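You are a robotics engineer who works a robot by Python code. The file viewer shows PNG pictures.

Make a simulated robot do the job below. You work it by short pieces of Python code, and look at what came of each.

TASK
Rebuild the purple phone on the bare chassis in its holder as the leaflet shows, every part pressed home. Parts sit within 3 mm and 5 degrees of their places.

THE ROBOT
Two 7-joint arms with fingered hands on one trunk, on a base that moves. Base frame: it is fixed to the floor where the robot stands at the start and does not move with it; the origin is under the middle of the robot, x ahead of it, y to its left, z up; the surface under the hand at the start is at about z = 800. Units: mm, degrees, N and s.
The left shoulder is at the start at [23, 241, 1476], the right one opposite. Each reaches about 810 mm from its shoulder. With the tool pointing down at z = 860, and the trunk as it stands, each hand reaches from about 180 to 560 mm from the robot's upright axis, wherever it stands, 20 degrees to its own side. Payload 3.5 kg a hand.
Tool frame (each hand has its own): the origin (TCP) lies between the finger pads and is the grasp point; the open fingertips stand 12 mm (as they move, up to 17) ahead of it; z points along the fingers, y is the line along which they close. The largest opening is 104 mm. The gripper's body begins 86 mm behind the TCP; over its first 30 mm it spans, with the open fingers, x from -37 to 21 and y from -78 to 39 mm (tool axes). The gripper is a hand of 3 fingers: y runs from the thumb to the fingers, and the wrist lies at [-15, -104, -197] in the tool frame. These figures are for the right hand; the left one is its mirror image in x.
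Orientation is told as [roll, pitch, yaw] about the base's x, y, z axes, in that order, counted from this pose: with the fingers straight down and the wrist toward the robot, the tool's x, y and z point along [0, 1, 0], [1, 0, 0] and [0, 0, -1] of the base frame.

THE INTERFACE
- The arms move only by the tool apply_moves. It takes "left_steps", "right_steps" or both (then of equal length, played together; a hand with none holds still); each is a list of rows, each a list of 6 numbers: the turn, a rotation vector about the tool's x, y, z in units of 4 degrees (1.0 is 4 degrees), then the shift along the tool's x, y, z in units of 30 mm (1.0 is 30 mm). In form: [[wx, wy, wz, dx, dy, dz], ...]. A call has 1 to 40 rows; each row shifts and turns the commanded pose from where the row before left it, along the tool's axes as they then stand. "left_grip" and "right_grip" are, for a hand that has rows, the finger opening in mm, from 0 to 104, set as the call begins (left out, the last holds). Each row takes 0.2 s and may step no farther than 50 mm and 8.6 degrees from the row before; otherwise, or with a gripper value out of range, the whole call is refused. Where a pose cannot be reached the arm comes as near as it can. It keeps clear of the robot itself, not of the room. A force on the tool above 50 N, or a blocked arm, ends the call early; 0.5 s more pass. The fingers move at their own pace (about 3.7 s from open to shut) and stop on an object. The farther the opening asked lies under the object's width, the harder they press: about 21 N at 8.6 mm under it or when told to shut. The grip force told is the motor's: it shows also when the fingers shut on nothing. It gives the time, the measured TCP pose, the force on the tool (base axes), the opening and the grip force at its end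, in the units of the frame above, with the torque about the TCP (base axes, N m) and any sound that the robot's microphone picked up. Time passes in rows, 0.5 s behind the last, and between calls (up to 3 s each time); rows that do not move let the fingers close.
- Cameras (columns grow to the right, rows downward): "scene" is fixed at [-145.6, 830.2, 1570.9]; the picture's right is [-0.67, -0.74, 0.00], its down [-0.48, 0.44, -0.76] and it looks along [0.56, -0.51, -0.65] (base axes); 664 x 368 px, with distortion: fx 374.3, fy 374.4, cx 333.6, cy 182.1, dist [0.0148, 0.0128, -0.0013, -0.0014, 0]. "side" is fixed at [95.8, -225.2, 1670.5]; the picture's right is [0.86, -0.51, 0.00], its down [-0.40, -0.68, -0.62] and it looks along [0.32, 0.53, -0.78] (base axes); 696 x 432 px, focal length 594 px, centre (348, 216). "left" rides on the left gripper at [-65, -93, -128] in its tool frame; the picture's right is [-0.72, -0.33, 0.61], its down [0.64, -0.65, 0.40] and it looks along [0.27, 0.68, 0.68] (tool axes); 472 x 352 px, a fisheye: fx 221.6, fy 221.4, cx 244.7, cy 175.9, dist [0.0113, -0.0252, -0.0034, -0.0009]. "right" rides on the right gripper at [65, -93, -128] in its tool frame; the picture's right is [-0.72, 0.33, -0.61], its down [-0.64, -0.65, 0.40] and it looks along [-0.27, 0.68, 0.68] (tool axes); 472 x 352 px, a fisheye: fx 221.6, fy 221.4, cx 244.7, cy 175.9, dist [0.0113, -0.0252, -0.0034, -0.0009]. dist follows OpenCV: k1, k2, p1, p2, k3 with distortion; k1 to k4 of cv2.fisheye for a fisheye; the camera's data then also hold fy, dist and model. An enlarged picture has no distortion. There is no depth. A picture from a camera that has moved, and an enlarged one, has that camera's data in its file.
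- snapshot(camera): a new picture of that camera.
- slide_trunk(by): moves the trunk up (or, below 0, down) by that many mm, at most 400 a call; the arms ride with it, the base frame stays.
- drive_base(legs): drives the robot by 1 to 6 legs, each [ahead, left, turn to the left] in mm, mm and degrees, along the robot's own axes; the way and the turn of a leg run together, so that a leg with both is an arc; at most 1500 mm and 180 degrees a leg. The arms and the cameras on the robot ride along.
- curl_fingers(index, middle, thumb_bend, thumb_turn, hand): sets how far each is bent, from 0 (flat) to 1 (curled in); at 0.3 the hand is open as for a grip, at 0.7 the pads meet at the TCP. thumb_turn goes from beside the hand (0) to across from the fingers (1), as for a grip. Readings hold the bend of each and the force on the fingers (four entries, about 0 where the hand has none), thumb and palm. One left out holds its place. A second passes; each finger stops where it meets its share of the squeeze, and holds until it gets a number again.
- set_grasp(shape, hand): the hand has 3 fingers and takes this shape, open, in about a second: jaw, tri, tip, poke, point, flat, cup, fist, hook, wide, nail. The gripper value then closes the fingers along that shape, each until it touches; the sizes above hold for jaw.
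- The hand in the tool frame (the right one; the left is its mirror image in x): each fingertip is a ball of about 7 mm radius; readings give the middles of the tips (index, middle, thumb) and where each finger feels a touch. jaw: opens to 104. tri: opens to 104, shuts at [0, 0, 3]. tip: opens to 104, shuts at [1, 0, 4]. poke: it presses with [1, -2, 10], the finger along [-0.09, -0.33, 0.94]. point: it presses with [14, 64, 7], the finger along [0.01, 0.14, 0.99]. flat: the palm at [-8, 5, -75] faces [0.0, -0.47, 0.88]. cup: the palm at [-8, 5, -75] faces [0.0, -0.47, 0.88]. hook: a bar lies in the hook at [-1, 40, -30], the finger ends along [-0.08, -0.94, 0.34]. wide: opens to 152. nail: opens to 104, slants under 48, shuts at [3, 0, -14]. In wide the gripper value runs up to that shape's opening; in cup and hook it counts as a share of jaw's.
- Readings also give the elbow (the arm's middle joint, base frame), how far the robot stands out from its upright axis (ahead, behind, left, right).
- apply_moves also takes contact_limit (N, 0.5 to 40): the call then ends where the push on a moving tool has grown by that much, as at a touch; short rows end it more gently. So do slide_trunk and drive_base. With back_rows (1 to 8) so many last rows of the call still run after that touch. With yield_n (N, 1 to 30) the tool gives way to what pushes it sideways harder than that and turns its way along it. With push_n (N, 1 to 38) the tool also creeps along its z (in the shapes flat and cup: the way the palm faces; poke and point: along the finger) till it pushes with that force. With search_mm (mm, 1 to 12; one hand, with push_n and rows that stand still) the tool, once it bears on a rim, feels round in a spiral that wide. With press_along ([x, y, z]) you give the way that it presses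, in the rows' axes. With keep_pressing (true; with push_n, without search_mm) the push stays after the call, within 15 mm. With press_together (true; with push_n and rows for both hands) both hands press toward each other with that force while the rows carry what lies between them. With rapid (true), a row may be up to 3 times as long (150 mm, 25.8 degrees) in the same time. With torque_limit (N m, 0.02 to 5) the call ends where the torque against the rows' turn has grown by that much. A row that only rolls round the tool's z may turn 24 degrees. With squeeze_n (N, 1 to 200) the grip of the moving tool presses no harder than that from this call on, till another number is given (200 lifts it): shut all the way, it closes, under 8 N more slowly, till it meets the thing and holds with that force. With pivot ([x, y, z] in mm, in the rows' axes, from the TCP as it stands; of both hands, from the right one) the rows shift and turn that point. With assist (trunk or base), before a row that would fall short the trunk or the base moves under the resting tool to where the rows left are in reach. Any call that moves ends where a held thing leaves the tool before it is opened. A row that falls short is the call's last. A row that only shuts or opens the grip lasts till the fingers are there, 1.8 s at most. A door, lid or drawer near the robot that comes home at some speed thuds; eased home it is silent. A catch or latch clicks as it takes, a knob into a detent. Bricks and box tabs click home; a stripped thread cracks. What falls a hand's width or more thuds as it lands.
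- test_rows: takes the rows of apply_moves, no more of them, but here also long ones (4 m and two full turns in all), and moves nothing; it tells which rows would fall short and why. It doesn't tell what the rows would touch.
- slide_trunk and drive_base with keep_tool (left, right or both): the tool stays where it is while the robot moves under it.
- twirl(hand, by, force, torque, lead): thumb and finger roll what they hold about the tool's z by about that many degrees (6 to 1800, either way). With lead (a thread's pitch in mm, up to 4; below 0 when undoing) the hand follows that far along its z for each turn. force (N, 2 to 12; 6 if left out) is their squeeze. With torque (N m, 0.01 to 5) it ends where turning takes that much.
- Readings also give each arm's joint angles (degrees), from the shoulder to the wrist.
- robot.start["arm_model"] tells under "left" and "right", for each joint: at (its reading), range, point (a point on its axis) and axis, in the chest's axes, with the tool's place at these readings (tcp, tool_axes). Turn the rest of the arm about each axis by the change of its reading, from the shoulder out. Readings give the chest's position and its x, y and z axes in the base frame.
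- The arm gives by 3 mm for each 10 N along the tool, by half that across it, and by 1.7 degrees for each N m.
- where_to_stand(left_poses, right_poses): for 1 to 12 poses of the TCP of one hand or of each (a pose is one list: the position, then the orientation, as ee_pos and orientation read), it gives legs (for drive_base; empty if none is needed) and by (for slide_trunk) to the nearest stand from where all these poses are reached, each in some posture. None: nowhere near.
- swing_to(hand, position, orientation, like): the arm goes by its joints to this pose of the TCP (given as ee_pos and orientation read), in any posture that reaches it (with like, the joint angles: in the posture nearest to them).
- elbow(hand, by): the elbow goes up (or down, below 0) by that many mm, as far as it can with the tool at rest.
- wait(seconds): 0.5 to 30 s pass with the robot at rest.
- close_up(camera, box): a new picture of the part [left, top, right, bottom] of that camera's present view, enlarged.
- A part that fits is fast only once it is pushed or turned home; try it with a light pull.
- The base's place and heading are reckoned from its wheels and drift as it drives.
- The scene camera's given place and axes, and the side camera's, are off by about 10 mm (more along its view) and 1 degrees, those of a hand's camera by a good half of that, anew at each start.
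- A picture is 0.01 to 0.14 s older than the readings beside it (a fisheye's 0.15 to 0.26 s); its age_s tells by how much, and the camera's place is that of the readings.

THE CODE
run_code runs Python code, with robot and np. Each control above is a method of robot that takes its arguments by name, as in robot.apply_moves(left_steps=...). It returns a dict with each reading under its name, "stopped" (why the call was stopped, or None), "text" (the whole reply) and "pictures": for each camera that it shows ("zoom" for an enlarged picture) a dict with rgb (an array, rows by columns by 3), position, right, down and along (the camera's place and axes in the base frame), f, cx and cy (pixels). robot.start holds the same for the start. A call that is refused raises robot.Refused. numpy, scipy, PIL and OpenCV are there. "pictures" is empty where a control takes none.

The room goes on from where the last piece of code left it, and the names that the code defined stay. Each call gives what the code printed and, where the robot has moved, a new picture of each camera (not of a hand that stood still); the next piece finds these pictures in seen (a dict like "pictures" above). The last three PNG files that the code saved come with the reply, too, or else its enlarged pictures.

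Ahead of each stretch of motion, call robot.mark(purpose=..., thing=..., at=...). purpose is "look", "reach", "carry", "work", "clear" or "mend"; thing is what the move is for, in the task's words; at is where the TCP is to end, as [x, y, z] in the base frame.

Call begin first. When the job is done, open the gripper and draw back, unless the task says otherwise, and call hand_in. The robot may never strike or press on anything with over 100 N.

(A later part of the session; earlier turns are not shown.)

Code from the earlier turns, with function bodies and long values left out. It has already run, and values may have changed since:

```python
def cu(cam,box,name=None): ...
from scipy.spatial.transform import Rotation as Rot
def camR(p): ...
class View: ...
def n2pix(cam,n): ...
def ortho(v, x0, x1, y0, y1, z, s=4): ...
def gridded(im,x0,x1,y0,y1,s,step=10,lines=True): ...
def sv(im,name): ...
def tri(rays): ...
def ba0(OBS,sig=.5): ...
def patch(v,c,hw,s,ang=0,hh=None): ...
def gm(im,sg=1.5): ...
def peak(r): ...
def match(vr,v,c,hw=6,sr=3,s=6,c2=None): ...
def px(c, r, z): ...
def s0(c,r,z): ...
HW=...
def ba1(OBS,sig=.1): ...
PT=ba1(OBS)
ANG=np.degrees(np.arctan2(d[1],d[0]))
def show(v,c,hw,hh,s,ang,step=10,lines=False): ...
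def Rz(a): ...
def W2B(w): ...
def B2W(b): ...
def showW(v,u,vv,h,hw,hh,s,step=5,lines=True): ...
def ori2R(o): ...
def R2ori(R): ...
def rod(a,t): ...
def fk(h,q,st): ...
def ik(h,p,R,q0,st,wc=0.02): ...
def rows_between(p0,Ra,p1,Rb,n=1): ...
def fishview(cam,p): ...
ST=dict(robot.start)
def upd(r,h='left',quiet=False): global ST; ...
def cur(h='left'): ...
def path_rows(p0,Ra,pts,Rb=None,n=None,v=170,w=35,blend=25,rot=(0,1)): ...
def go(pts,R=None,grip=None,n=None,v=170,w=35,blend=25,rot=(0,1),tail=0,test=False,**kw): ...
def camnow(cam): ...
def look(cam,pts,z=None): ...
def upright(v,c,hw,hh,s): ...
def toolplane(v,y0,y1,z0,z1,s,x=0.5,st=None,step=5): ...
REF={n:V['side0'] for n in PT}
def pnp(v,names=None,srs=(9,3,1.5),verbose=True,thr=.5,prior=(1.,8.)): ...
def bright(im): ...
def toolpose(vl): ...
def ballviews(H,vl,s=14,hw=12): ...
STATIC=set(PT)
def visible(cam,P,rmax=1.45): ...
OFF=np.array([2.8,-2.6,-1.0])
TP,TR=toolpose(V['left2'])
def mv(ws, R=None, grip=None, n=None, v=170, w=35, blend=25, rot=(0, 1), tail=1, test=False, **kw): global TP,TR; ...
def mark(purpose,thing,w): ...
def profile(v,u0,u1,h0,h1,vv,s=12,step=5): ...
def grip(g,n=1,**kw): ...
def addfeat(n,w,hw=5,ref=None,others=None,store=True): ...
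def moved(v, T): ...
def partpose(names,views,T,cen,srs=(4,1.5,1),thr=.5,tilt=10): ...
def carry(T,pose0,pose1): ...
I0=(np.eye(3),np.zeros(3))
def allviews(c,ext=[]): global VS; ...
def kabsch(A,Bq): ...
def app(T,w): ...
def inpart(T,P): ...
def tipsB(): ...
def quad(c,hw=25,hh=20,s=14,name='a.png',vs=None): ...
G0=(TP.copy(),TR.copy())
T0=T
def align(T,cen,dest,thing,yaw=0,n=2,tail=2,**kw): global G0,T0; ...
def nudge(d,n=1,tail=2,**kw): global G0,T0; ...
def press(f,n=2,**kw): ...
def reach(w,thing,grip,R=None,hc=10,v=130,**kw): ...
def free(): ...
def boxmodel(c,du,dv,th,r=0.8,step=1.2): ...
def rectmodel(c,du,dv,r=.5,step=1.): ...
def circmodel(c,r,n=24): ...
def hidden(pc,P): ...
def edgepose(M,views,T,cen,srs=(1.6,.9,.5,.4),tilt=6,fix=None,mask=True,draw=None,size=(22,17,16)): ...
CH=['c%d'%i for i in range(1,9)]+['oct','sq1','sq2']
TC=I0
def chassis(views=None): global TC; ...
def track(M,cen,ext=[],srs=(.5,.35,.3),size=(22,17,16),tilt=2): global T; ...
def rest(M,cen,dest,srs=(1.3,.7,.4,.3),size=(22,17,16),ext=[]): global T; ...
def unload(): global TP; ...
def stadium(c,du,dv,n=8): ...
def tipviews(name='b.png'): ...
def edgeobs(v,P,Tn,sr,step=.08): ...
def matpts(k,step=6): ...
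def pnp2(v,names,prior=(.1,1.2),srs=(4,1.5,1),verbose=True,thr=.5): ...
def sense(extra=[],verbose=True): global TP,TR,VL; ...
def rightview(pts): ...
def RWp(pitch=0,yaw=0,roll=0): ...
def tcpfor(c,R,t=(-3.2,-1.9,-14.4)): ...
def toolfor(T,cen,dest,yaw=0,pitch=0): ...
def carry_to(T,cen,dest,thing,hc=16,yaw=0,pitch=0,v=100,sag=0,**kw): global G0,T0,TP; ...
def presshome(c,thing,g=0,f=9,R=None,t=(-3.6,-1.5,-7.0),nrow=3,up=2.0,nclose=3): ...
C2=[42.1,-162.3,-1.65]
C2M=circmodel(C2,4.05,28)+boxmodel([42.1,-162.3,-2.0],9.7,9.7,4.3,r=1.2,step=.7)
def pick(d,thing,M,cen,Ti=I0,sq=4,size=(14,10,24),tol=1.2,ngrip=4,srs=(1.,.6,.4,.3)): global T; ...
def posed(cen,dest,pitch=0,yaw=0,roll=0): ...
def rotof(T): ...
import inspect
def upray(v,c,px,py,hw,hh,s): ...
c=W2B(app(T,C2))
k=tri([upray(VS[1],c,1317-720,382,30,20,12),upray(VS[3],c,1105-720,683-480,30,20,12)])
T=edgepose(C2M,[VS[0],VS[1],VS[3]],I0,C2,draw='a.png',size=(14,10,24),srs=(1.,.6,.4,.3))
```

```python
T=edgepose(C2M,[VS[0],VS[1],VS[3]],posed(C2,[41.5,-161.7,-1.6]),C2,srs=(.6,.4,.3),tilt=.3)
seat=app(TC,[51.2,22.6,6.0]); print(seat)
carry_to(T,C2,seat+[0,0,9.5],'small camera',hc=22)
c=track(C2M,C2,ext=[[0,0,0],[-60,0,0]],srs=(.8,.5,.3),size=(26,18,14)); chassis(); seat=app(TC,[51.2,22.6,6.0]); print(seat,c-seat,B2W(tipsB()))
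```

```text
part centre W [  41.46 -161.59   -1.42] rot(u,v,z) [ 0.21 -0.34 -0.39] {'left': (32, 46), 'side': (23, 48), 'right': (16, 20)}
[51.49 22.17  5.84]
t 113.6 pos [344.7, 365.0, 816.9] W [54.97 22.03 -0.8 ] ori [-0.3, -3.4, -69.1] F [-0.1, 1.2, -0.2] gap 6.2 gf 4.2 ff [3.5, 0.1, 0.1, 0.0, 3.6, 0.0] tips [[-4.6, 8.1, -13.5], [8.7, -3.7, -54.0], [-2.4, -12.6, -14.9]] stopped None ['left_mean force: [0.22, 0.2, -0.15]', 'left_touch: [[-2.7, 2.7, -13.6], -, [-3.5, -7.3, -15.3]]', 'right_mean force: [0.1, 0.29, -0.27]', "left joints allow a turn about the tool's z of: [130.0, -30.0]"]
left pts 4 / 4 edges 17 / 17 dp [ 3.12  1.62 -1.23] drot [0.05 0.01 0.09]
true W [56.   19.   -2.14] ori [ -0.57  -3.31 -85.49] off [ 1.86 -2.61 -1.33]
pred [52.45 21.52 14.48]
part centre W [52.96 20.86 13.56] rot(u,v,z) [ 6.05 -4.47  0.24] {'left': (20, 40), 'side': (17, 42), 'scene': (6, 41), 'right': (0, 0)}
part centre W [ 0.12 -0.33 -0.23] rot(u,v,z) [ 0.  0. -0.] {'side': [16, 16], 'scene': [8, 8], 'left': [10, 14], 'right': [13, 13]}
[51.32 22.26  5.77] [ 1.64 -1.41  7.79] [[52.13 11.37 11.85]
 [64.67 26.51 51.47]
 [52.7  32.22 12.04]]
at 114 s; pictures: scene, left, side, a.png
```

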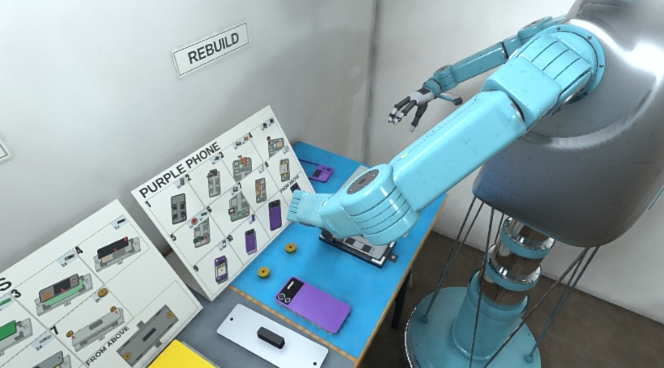

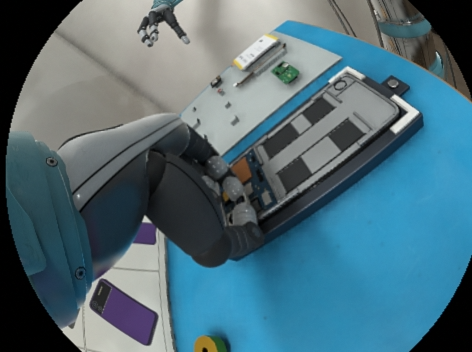

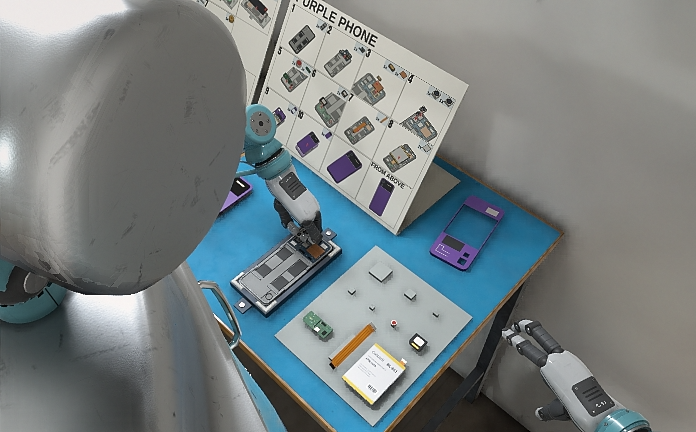

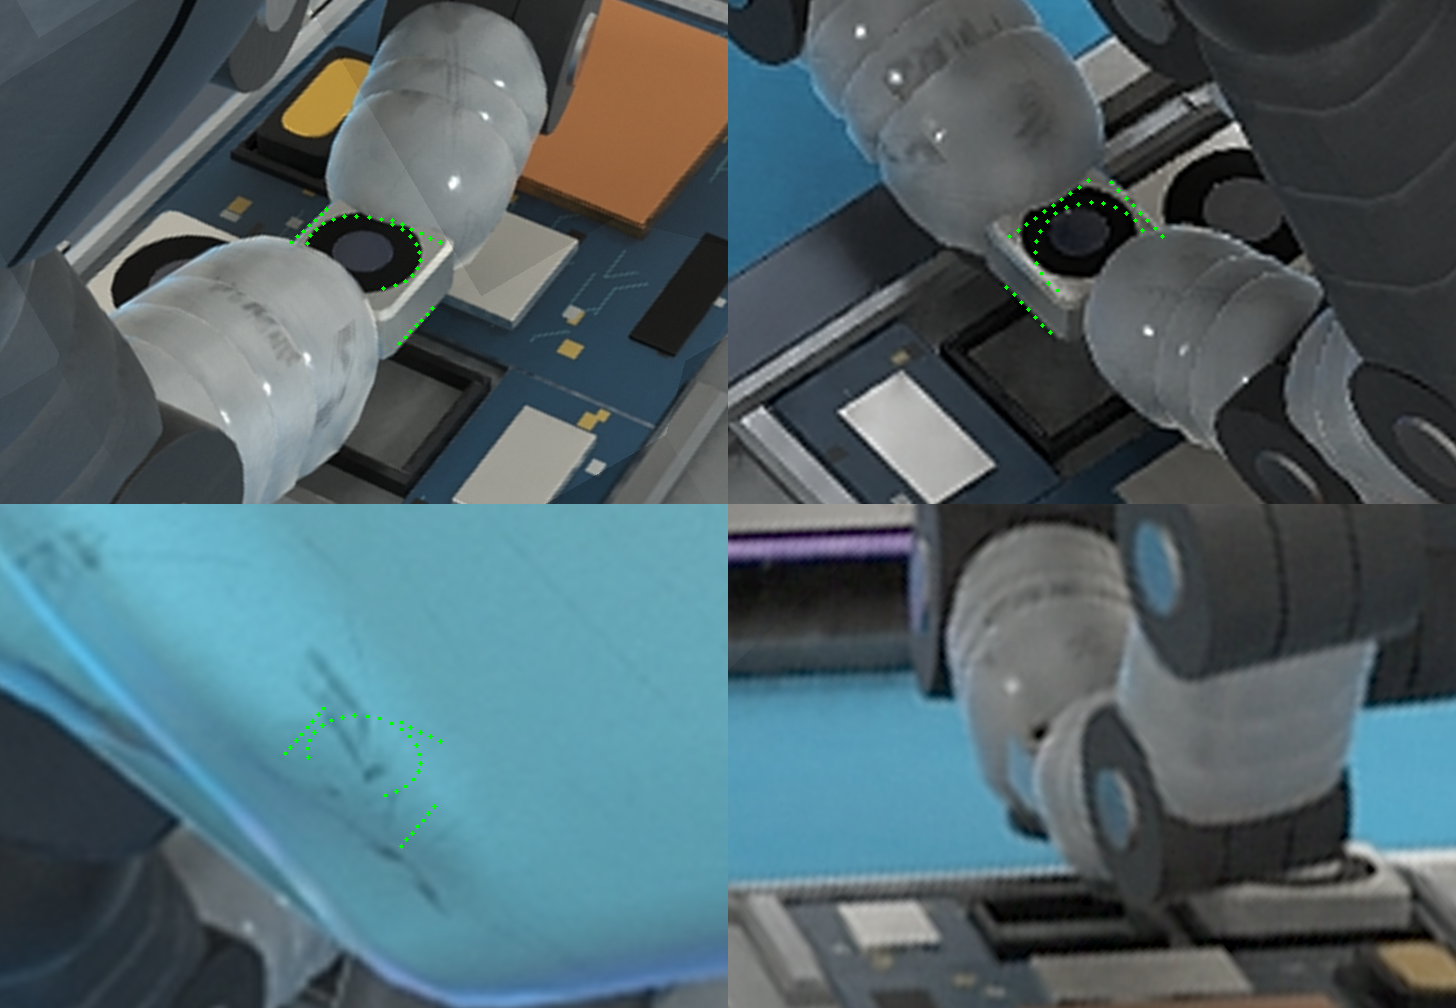

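```python
c0=W2B(app(T,C2))
k=B2W(tri([upray(VS[0],c0,364,251,26,18,14),upray(VS[1],c0,1081-728,236,26,18,14)])); print(k)
T=edgepose(C2M+circmodel(np.array(C2)+[0,0,.05],2.1,14),VS[:2],posed(C2,k,yaw=-3),C2,srs=(.7,.4,.3),tilt=4,draw='a.png',size=(16,12,22))
F2=rectmodel([51.2,22.6,1.2],12.4,12.4)
Tf=edgepose(F2,VS[:2],TC,[51.2,22.6,1.2],srs=(.5,.3),tilt=.01,draw='b.png',size=(16,12,22))
```

```text
[52.55 21.75 14.68]
part centre W [52.62 21.55 14.27] rot(u,v,z) [ 5.75 -3.95 -0.37] {'left': (35, 56), 'side': (20, 58)}
part centre W [50.84 22.42  0.98] rot(u,v,z) [0.   0.   0.13] {'left': (22, 22), 'side': (14, 26)}
at 114 s; pictures: a.png, b.png
```

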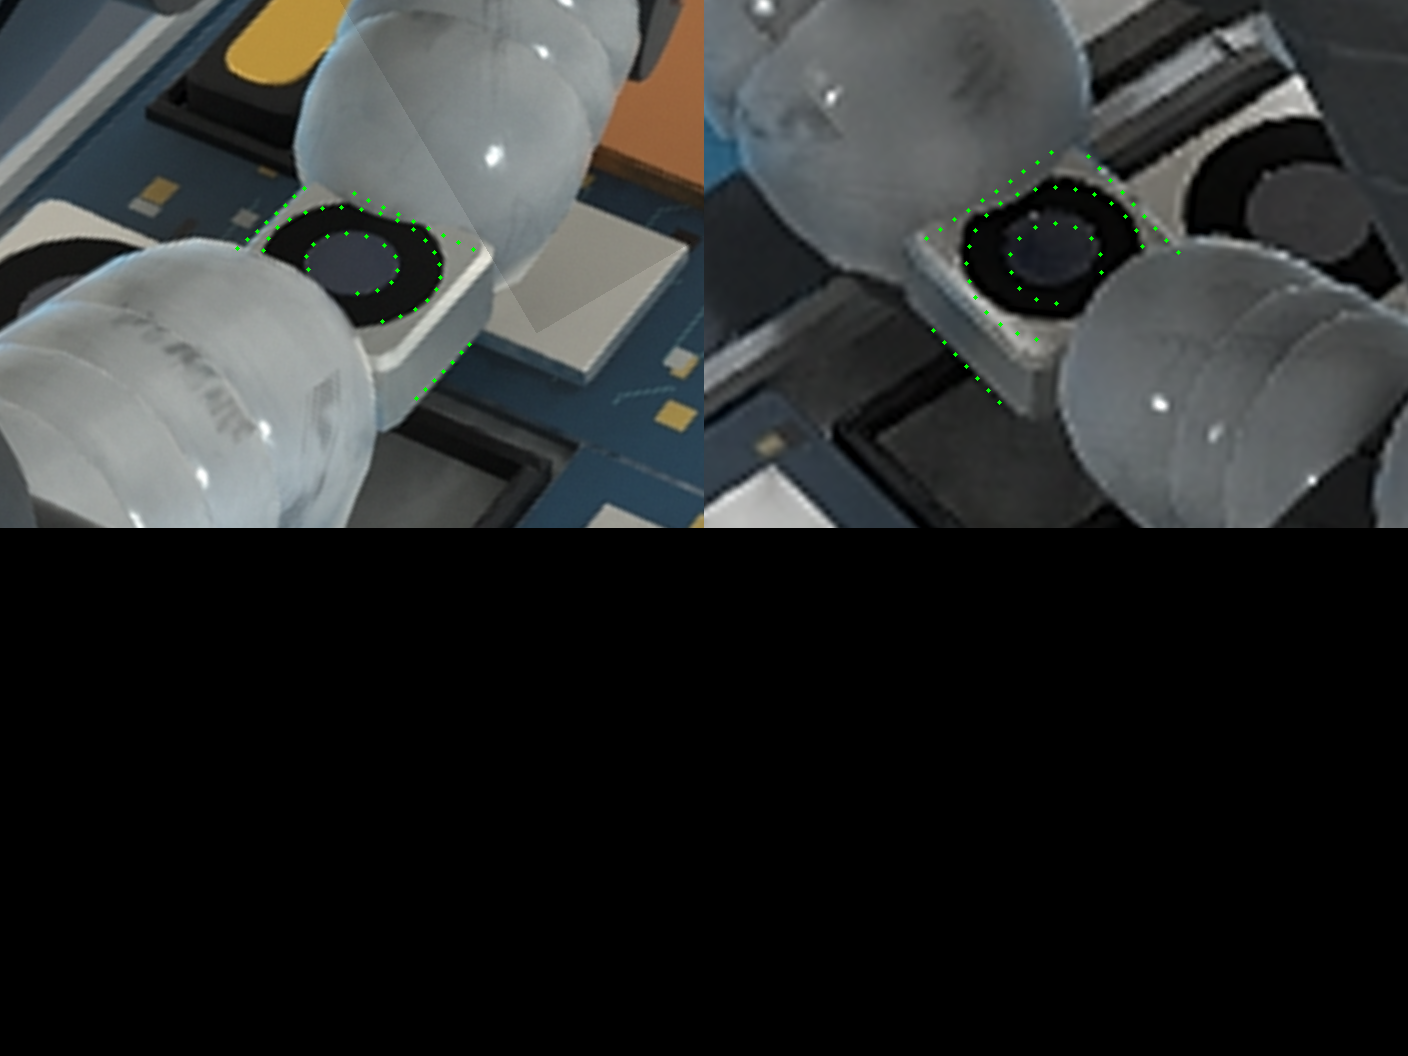

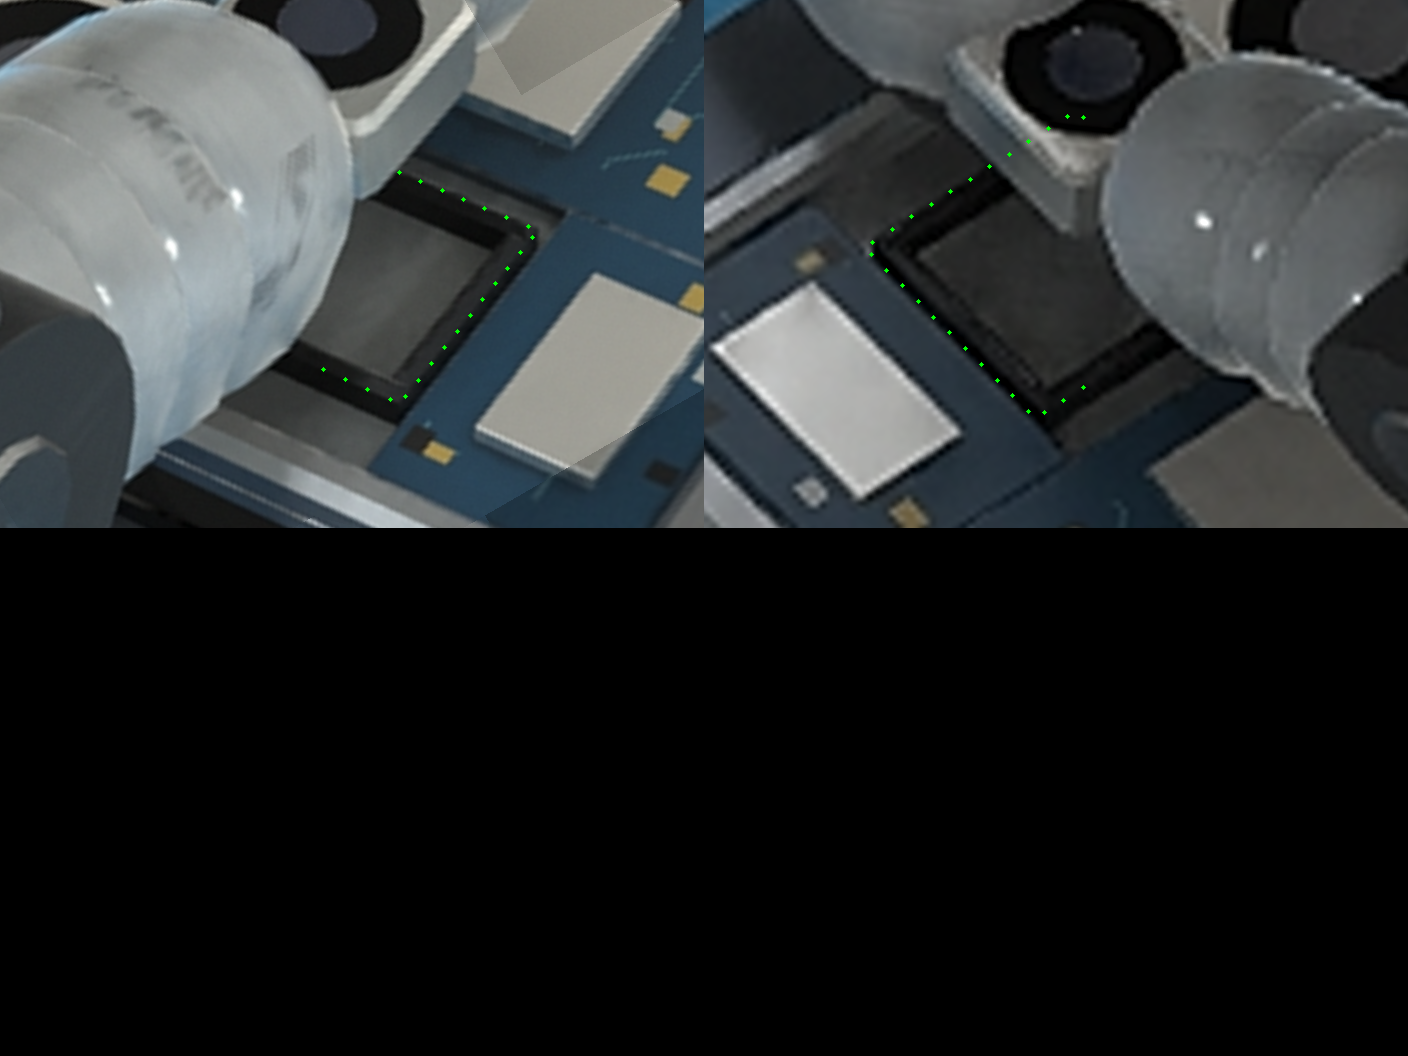

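```python
C2M=C2M+circmodel(np.array(C2)+[0,0,.05],2.1,14)
def track(M,cen,ext=[],srs=(.5,.35,.3),size=(22,17,16),tilt=2,use=(0,1,3)):
    global T
    Tp=carry(T0,G0,(TP,TR)); allviews(app(Tp,cen),ext); Tp=carry(T0,G0,(TP,TR)); print('pred',app(Tp,cen))
    T=edgepose(M,[VS[i] for i in use],Tp,cen,srs=srs,tilt=tilt,draw='a.png',size=size); return app(T,cen)
mark('carry','small camera',B2W(TP)+[-1.3,.4,-2.4])
nudge([-1.3,.4,-2.4],n=2)
c=track(C2M,C2,srs=(.6,.4,.3),size=(16,12,22),use=(0,1)); print(seat,c-seat,B2W(tipsB()))
```

```text
t 114.5 pos [344.6, 366.0, 815.3] W [55.16 23.02 -2.4 ] ori [-0.4, -3.3, -69.0] F [-0.5, -1.0, 1.1] gap 6.2 gf 3.7 ff [3.5, 0.1, 0.0, 0.0, 3.5, 0.0] tips [[-4.6, 8.1, -13.5], [8.7, -3.7, -54.0], [-2.4, -12.6, -14.9]] stopped None ['left_mean force: [0.07, 0.4, -0.42]', 'left_touch: [[-3.0, 3.3, -14.4], -, [-3.2, -7.4, -15.0]]', 'right_mean force: [-0.18, -0.22, -0.42]', "left joints allow a turn about the tool's z of: [130.0, -30.0]"]
left pts 3 / 4 edges 17 / 17 dp [ 3.2   0.99 -0.96] drot [-0.01 -0.01  0.02]
true W [55.52 19.81 -3.76] ori [ -0.48  -3.26 -85.49] off [ 1.27 -2.97 -1.36]
pred [52.12 22.35 12.64]
part centre W [52.15 22.22 12.56] rot(u,v,z) [-0.39 -2.44 -1.55] {'left': (48, 58), 'side': (14, 58)}
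[51.32 22.26  5.77] [ 0.83 -0.04  6.79] [[51.62 12.17 10.22]
 [64.11 27.27 49.87]
 [52.2  33.02 10.42]]
at 115 s; pictures: scene, side, a.png
```

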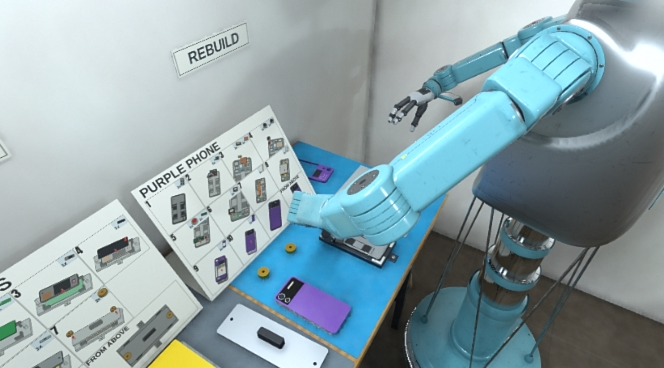

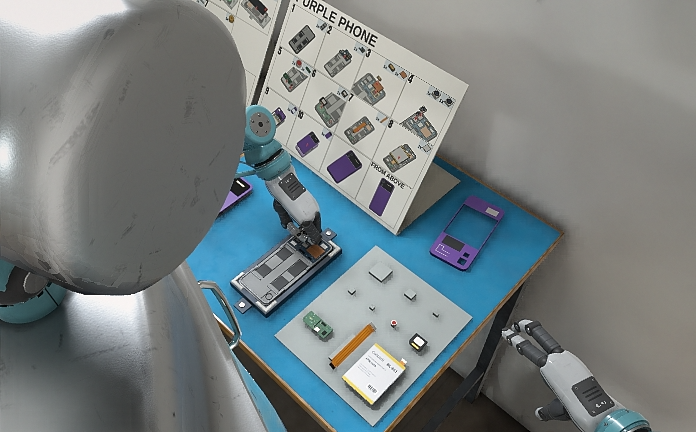

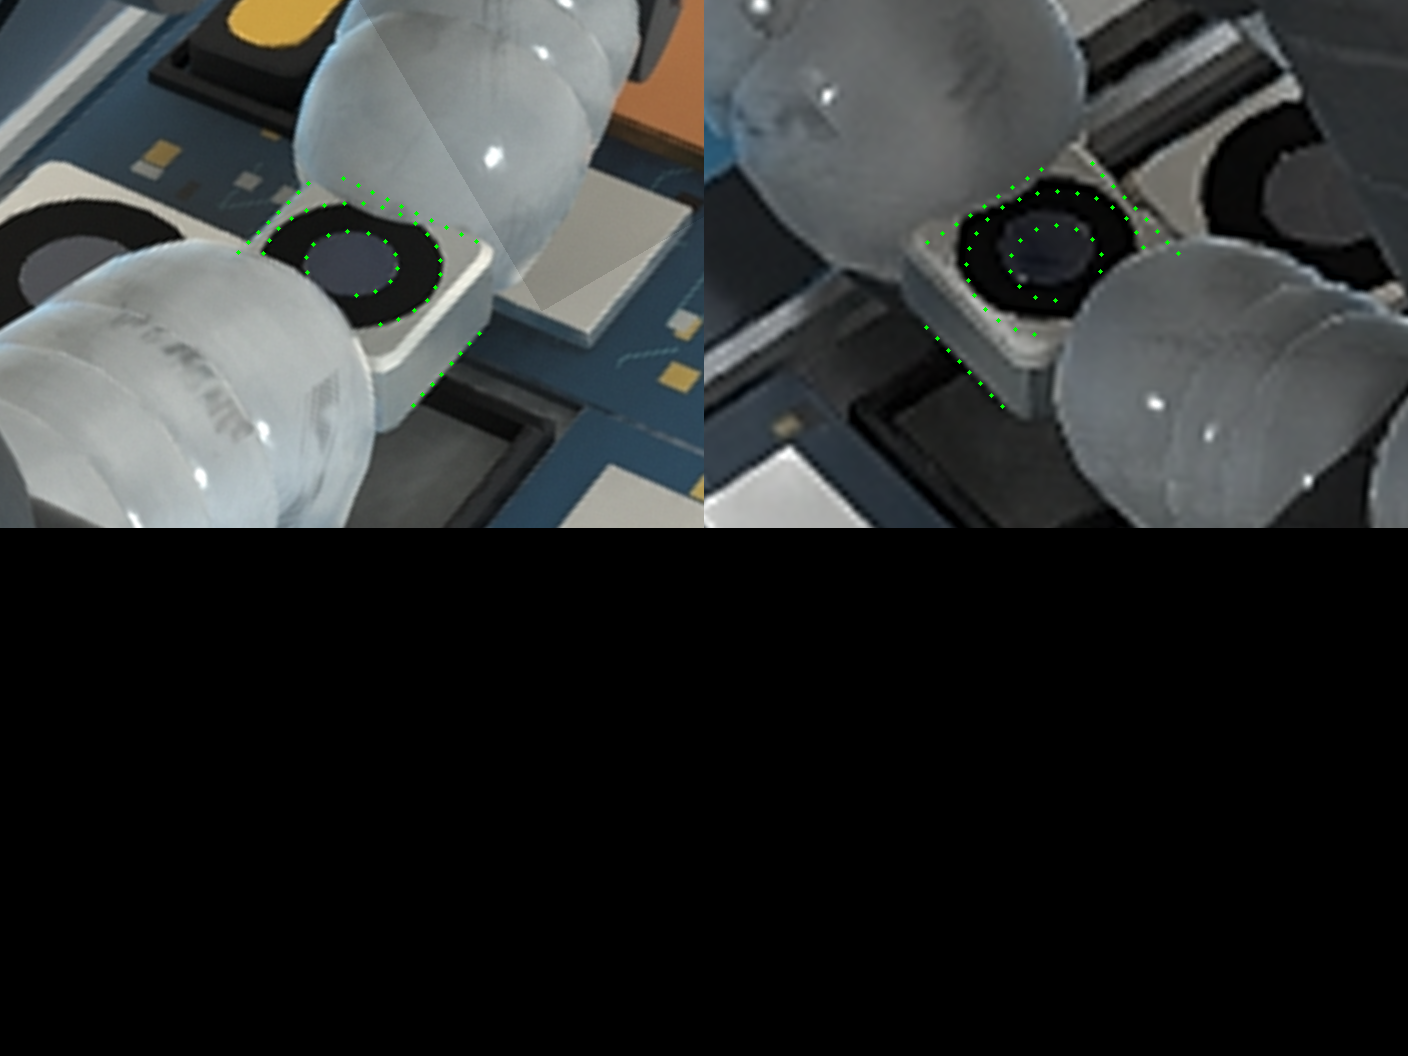

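```python
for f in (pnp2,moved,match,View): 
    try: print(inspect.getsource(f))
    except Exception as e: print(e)
print([(n,B2W(PT[n]).round(1)) for n in CH]); print([(n,B2W(PT[n]).round(1)) for n in STATIC])
```

```text
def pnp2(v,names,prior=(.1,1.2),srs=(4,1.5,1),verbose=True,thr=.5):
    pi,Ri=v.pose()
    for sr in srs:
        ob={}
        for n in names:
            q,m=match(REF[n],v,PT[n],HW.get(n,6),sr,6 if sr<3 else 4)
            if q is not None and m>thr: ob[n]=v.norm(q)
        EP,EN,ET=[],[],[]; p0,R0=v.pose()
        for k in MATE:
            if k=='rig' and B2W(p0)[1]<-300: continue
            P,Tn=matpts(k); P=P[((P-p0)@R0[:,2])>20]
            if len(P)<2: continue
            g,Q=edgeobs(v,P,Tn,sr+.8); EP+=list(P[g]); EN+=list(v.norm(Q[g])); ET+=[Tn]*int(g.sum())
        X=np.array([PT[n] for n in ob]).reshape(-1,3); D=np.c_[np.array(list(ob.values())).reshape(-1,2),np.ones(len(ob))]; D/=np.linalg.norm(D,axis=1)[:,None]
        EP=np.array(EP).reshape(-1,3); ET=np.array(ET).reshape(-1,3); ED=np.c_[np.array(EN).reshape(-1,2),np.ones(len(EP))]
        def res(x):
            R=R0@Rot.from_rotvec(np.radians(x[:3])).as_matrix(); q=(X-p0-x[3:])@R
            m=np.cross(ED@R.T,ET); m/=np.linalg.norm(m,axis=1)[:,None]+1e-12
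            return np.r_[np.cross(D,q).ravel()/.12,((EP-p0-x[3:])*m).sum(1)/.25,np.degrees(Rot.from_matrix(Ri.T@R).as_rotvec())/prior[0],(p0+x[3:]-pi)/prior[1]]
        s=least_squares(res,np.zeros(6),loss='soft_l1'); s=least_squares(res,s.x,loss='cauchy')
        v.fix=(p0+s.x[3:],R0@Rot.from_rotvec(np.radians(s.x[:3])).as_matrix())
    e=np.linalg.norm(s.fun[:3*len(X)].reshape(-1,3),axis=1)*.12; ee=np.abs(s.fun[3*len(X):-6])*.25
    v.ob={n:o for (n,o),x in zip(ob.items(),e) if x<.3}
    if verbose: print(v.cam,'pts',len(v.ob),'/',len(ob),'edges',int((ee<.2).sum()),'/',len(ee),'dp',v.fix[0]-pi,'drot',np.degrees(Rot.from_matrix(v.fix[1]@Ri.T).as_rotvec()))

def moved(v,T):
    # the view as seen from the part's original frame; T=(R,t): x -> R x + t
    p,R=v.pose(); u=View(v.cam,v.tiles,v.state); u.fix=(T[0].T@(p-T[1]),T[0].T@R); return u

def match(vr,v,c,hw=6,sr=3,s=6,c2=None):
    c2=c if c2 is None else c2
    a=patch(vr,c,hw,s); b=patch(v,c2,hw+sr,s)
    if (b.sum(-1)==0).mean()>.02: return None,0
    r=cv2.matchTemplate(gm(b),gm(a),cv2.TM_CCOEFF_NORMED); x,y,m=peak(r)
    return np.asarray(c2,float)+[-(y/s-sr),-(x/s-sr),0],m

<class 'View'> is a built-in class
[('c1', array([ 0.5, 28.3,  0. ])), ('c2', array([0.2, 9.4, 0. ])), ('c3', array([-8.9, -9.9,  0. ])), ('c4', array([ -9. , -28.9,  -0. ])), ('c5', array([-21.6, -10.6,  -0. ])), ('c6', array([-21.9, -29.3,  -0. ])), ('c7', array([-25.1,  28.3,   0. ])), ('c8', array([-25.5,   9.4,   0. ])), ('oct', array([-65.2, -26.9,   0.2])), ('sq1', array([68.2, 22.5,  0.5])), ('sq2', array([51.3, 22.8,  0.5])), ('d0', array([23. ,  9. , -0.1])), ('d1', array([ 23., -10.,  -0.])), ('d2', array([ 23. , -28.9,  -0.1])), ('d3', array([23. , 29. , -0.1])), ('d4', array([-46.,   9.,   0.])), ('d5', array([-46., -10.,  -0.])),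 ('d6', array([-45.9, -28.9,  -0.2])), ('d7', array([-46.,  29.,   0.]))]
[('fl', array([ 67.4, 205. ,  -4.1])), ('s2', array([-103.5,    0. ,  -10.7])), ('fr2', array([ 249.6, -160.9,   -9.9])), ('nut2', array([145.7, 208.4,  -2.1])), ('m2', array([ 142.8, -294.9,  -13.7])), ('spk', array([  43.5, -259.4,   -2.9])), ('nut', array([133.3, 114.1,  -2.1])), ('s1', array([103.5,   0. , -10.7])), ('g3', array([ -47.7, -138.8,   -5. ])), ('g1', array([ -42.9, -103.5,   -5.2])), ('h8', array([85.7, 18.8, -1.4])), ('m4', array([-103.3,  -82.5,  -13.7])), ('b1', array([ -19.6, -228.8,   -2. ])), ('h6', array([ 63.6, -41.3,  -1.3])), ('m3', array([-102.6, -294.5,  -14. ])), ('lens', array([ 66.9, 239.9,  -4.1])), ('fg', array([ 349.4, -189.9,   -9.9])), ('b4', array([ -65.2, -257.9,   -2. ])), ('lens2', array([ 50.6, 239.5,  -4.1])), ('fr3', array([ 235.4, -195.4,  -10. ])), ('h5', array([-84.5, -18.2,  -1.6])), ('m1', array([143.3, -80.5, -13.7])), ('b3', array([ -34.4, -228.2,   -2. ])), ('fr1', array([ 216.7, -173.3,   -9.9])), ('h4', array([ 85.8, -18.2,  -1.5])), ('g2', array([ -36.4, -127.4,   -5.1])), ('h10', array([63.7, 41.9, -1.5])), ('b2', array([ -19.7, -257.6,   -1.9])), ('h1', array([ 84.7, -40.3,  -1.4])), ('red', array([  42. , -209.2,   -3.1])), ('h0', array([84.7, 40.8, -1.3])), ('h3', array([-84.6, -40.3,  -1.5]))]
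at 115 s; pictures: none, as the robot has not moved
```

```python
def Tinv(T): return T[0].T,-T[0].T@T[1]
def virt(names,T):
    out=[]
    for n in names:
        k='x'+n; PT[k]=T[0]@PT[n]+T[1]; REF[k]=moved(REF[n],Tinv(T)); HW[k]=HW.get(n,6); out.append(k)
    return out
CH=[n for n in CH if n not in('sq1','sq2')]
def sense(extra=[],verbose=True):
    global TP,TR,VL
    p,R=cur(); pc=camnow('left').pose()[0]
    def ok(P): return visible('left',P) and np.linalg.norm(P-p)<330 and (pc[2]-P[2])/np.linalg.norm(pc-P)>.37
    names=[n for n in list(STATIC)+virt(CH,TC) if ok(PT[n])]
    tp=[p+OFF+R@t for t in ST['left_fingertips'][::2]]
    VL=look('left',list(extra)+tp+[PT[n] for n in names])
    VL.tiles+=[cu('left',b) for b in ([230,110,340,220],[230,210,340,320],[320,130,420,230],[320,210,410,300],[130,230,240,340])]
    p0,R0=VL.pose(); VL.fix=(p0+[.6,0,1.6],Rot.from_rotvec(np.radians([0,.1,.06])).as_matrix()@R0)
    pnp2(VL,names,verbose=verbose,prior=(.15,1.6))
    TP,TR=toolpose(VL); print('true W',B2W(TP),'ori',R2ori(TR)-[0,0,ANG],'off',TP-p)
    return VL
def chassis():
    global TC
    P=[PT[n] for n in CH]; vs=[look('side',P),look('scene',P),rightview(P)]
    TC=partpose(CH,vs,TC,[0,0,0],srs=(2,1),tilt=.01); return TC
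chassis(); seat=app(TC,[51.2,22.6,6.0])
G0=(TP.copy(),TR.copy()); T0=T
c=track(C2M,C2,srs=(.6,.4,.3),size=(16,12,22),use=(0,1)); print(seat,c-seat,B2W(tipsB()))
```

```text
part centre W [ 0.11 -0.35 -0.2 ] rot(u,v,z) [ 0.    0.   -0.01] {'side': [17, 17], 'scene': [8, 8], 'left': [0, 0], 'right': [14, 14]}
left pts 20 / 20 edges 17 / 17 dp [ 1.79  0.46 -0.17] drot [ 0.07 -0.07 -0.02]
true W [55.74 20.36 -3.19] ori [ -0.4   -3.2  -85.54] off [ 1.32 -2.39 -0.79]
pred [52.34 22.75 13.13]
part centre W [52.22 22.84 13.29] rot(u,v,z) [-1.25 -1.41  0.42] {'left': (42, 56), 'side': (20, 61)}
[51.31 22.25  5.8 ] [0.9  0.59 7.49] [[51.81 12.7  10.77]
 [64.26 27.75 50.46]
 [52.4  33.55 11.  ]]
at 115 s; pictures: a.png
```

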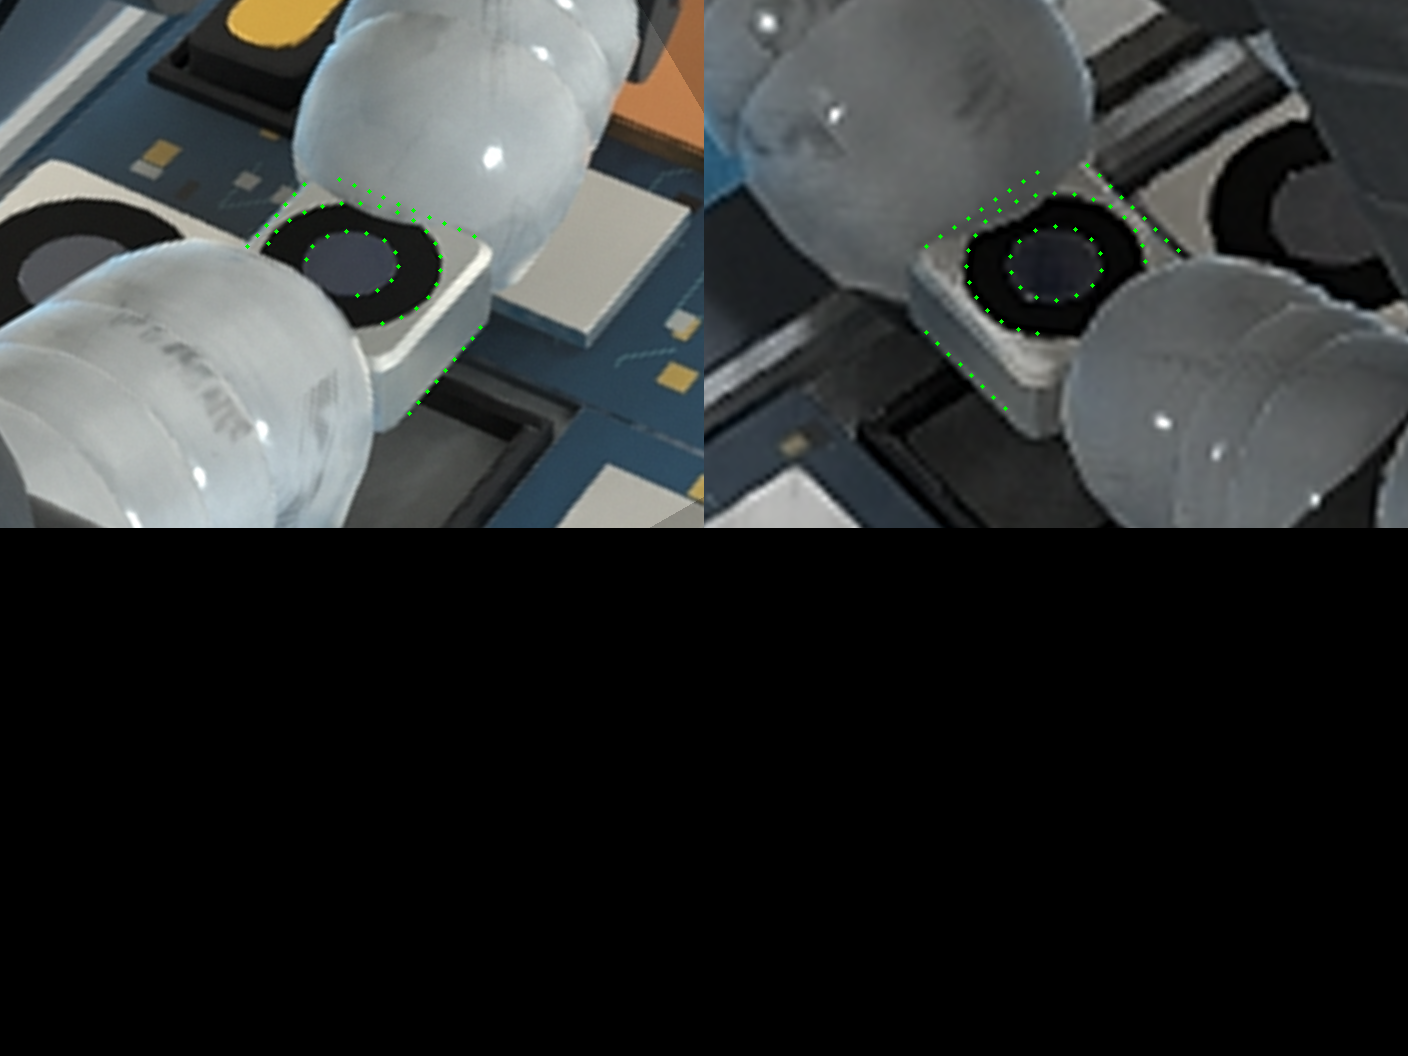

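```python
nudge([-.9,-.5,-1.8],n=1)
c=track(C2M,C2,srs=(.6,.4,.3),size=(16,12,22),use=(0,1)); print(seat,c-seat,B2W(tipsB()))
```

```text
t 115.2 pos [344.1, 364.2, 813.2] W [54.16 21.44 -4.5 ] ori [-0.4, -3.3, -69.0] F [0.1, 0.0, 0.1] gap 6.2 gf 3.9 ff [3.6, 0.1, 0.0, 0.0, 3.5, 0.1] tips [[-4.6, 8.1, -13.5], [8.7, -3.7, -54.0], [-2.4, -12.6, -14.9]] stopped None ['left_mean force: [0.03, -0.23, 0.03]', 'left_touch: [[-3.4, 2.8, -13.7], -, [-3.9, -6.7, -15.0]]', 'right_mean force: [0.05, -0.18, 0.06]', "left joints allow a turn about the tool's z of: [130.0, -30.0]"]
left pts 20 / 20 edges 16 / 16 dp [1.12 0.93 0.9 ] drot [ 0.09 -0.1   0.04]
true W [54.6  17.95 -4.75] ori [ -0.47  -3.23 -85.47] off [ 1.41 -3.22 -0.24]
pred [51.09 20.44 11.74]
part centre W [50.93 20.73 12.11] rot(u,v,z) [-0.49 -1.76  0.32] {'left': (47, 58), 'side': (31, 64)}
[51.31 22.25  5.8 ] [-0.38 -1.52  6.31] [[50.7  10.29  9.23]
 [63.17 25.38 48.89]
 [51.26 31.15  9.44]]
at 115 s; pictures: scene, side, a.png
```

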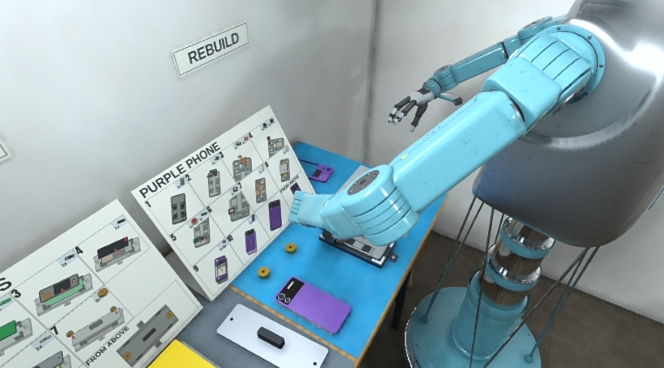

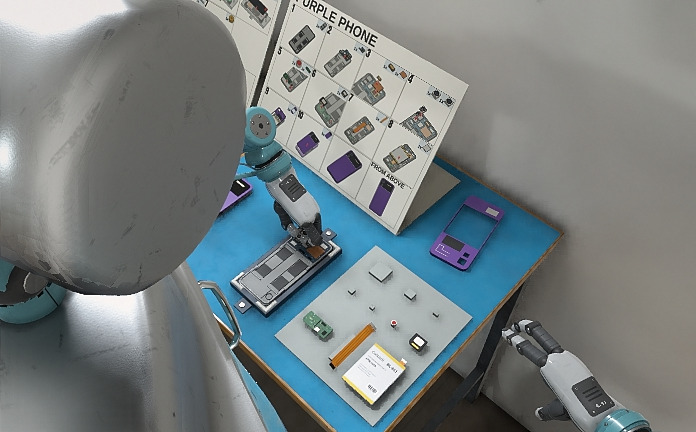

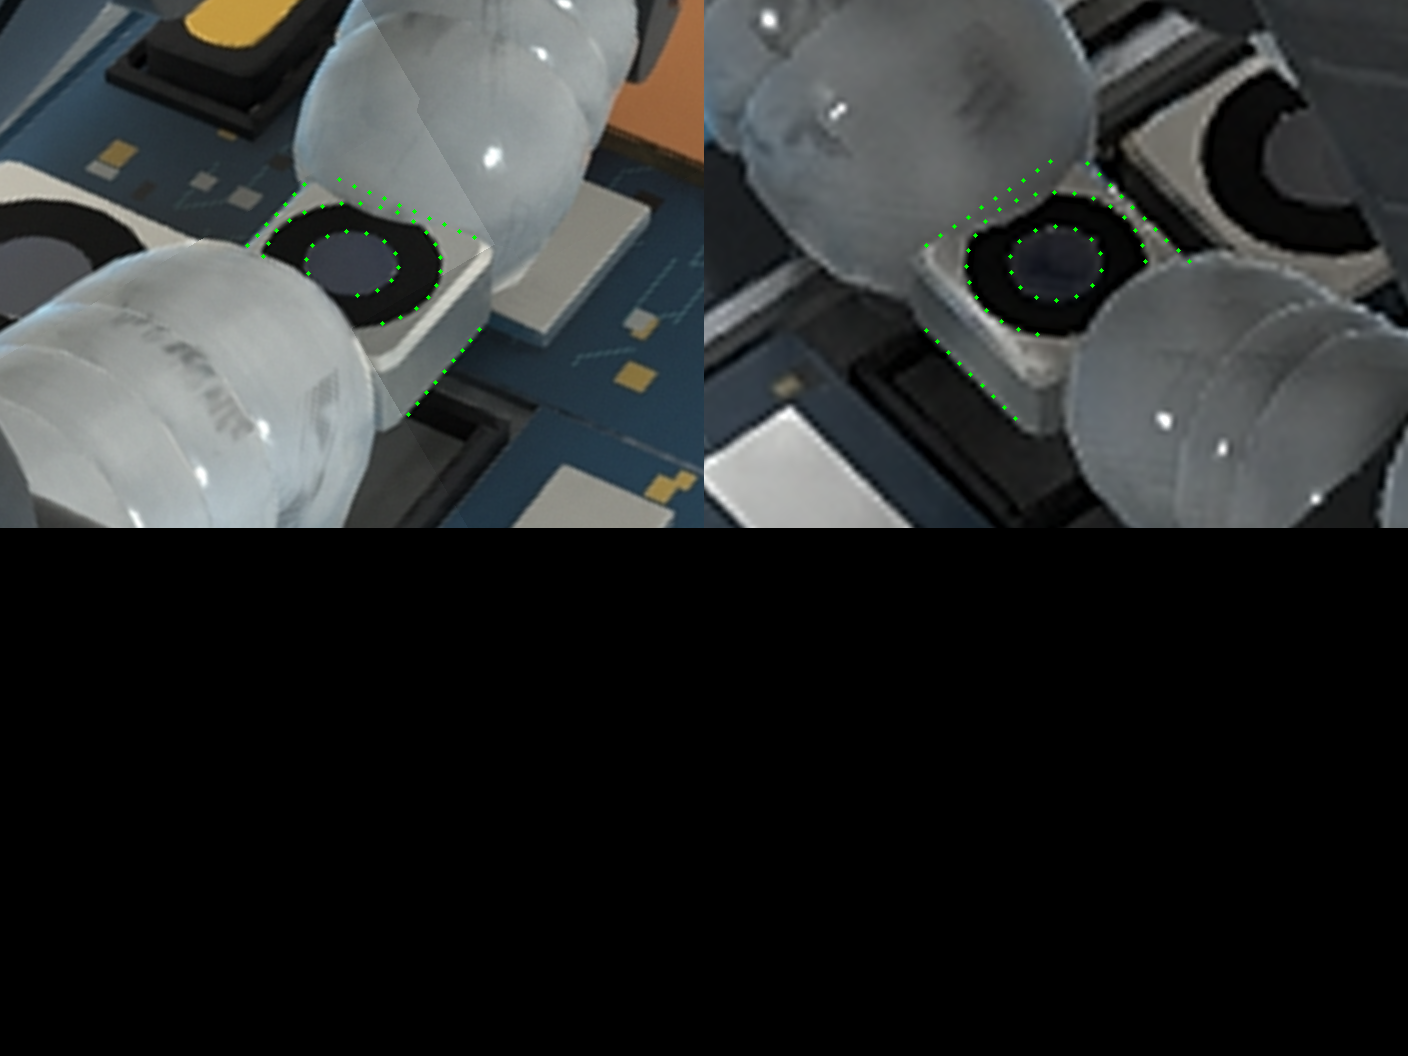

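```python
nudge([.2,1.1,-.3],n=1)
c=track(C2M,C2,srs=(.6,.4,.3),size=(16,12,22),use=(0,1)); print(seat,c-seat,B2W(tipsB()))
```

```text
t 115.9 pos [341.6, 365.2, 812.4] W [52.05 23.11 -5.3 ] ori [-0.4, -3.3, -69.0] F [-0.7, 0.4, 2.5] gap 6.3 gf 4.3 ff [4.0, 0.0, 0.1, 0.0, 6.2, 0.0] tips [[-3.7, 9.2, -14.1], [9.1, -3.3, -54.0], [-1.7, -12.1, -15.8]] stopped None ['left_mean force: [-0.62, -0.23, 1.33]', 'left_touch: [[-2.7, 3.5, -14.2], -, [-3.4, -8.4, -13.0]]', 'right_mean force: [-0.13, -0.04, 0.0]', "left joints allow a turn about the tool's z of: [130.0, -30.0]"]
left pts 20 / 20 edges 14 / 14 dp [1.48 1.   0.52] drot [ 0.05 -0.01  0.11]
true W [54.06 19.58 -6.31] ori [ -0.45  -3.23 -85.46] off [ 2.94 -2.81 -1.  ]
pred [50.4  22.36 10.55]
part centre W [50.53 22.07 10.61] rot(u,v,z) [ 0.04 -1.67 -1.39] {'left': (43, 55), 'side': (11, 63)}
[51.31 22.25  5.8 ] [-0.79 -0.18  4.8 ] [[51.15 10.93  8.32]
 [63.06 26.65 47.35]
 [51.47 32.39  8.8 ]]
at 116 s; pictures: scene, side, a.png
```

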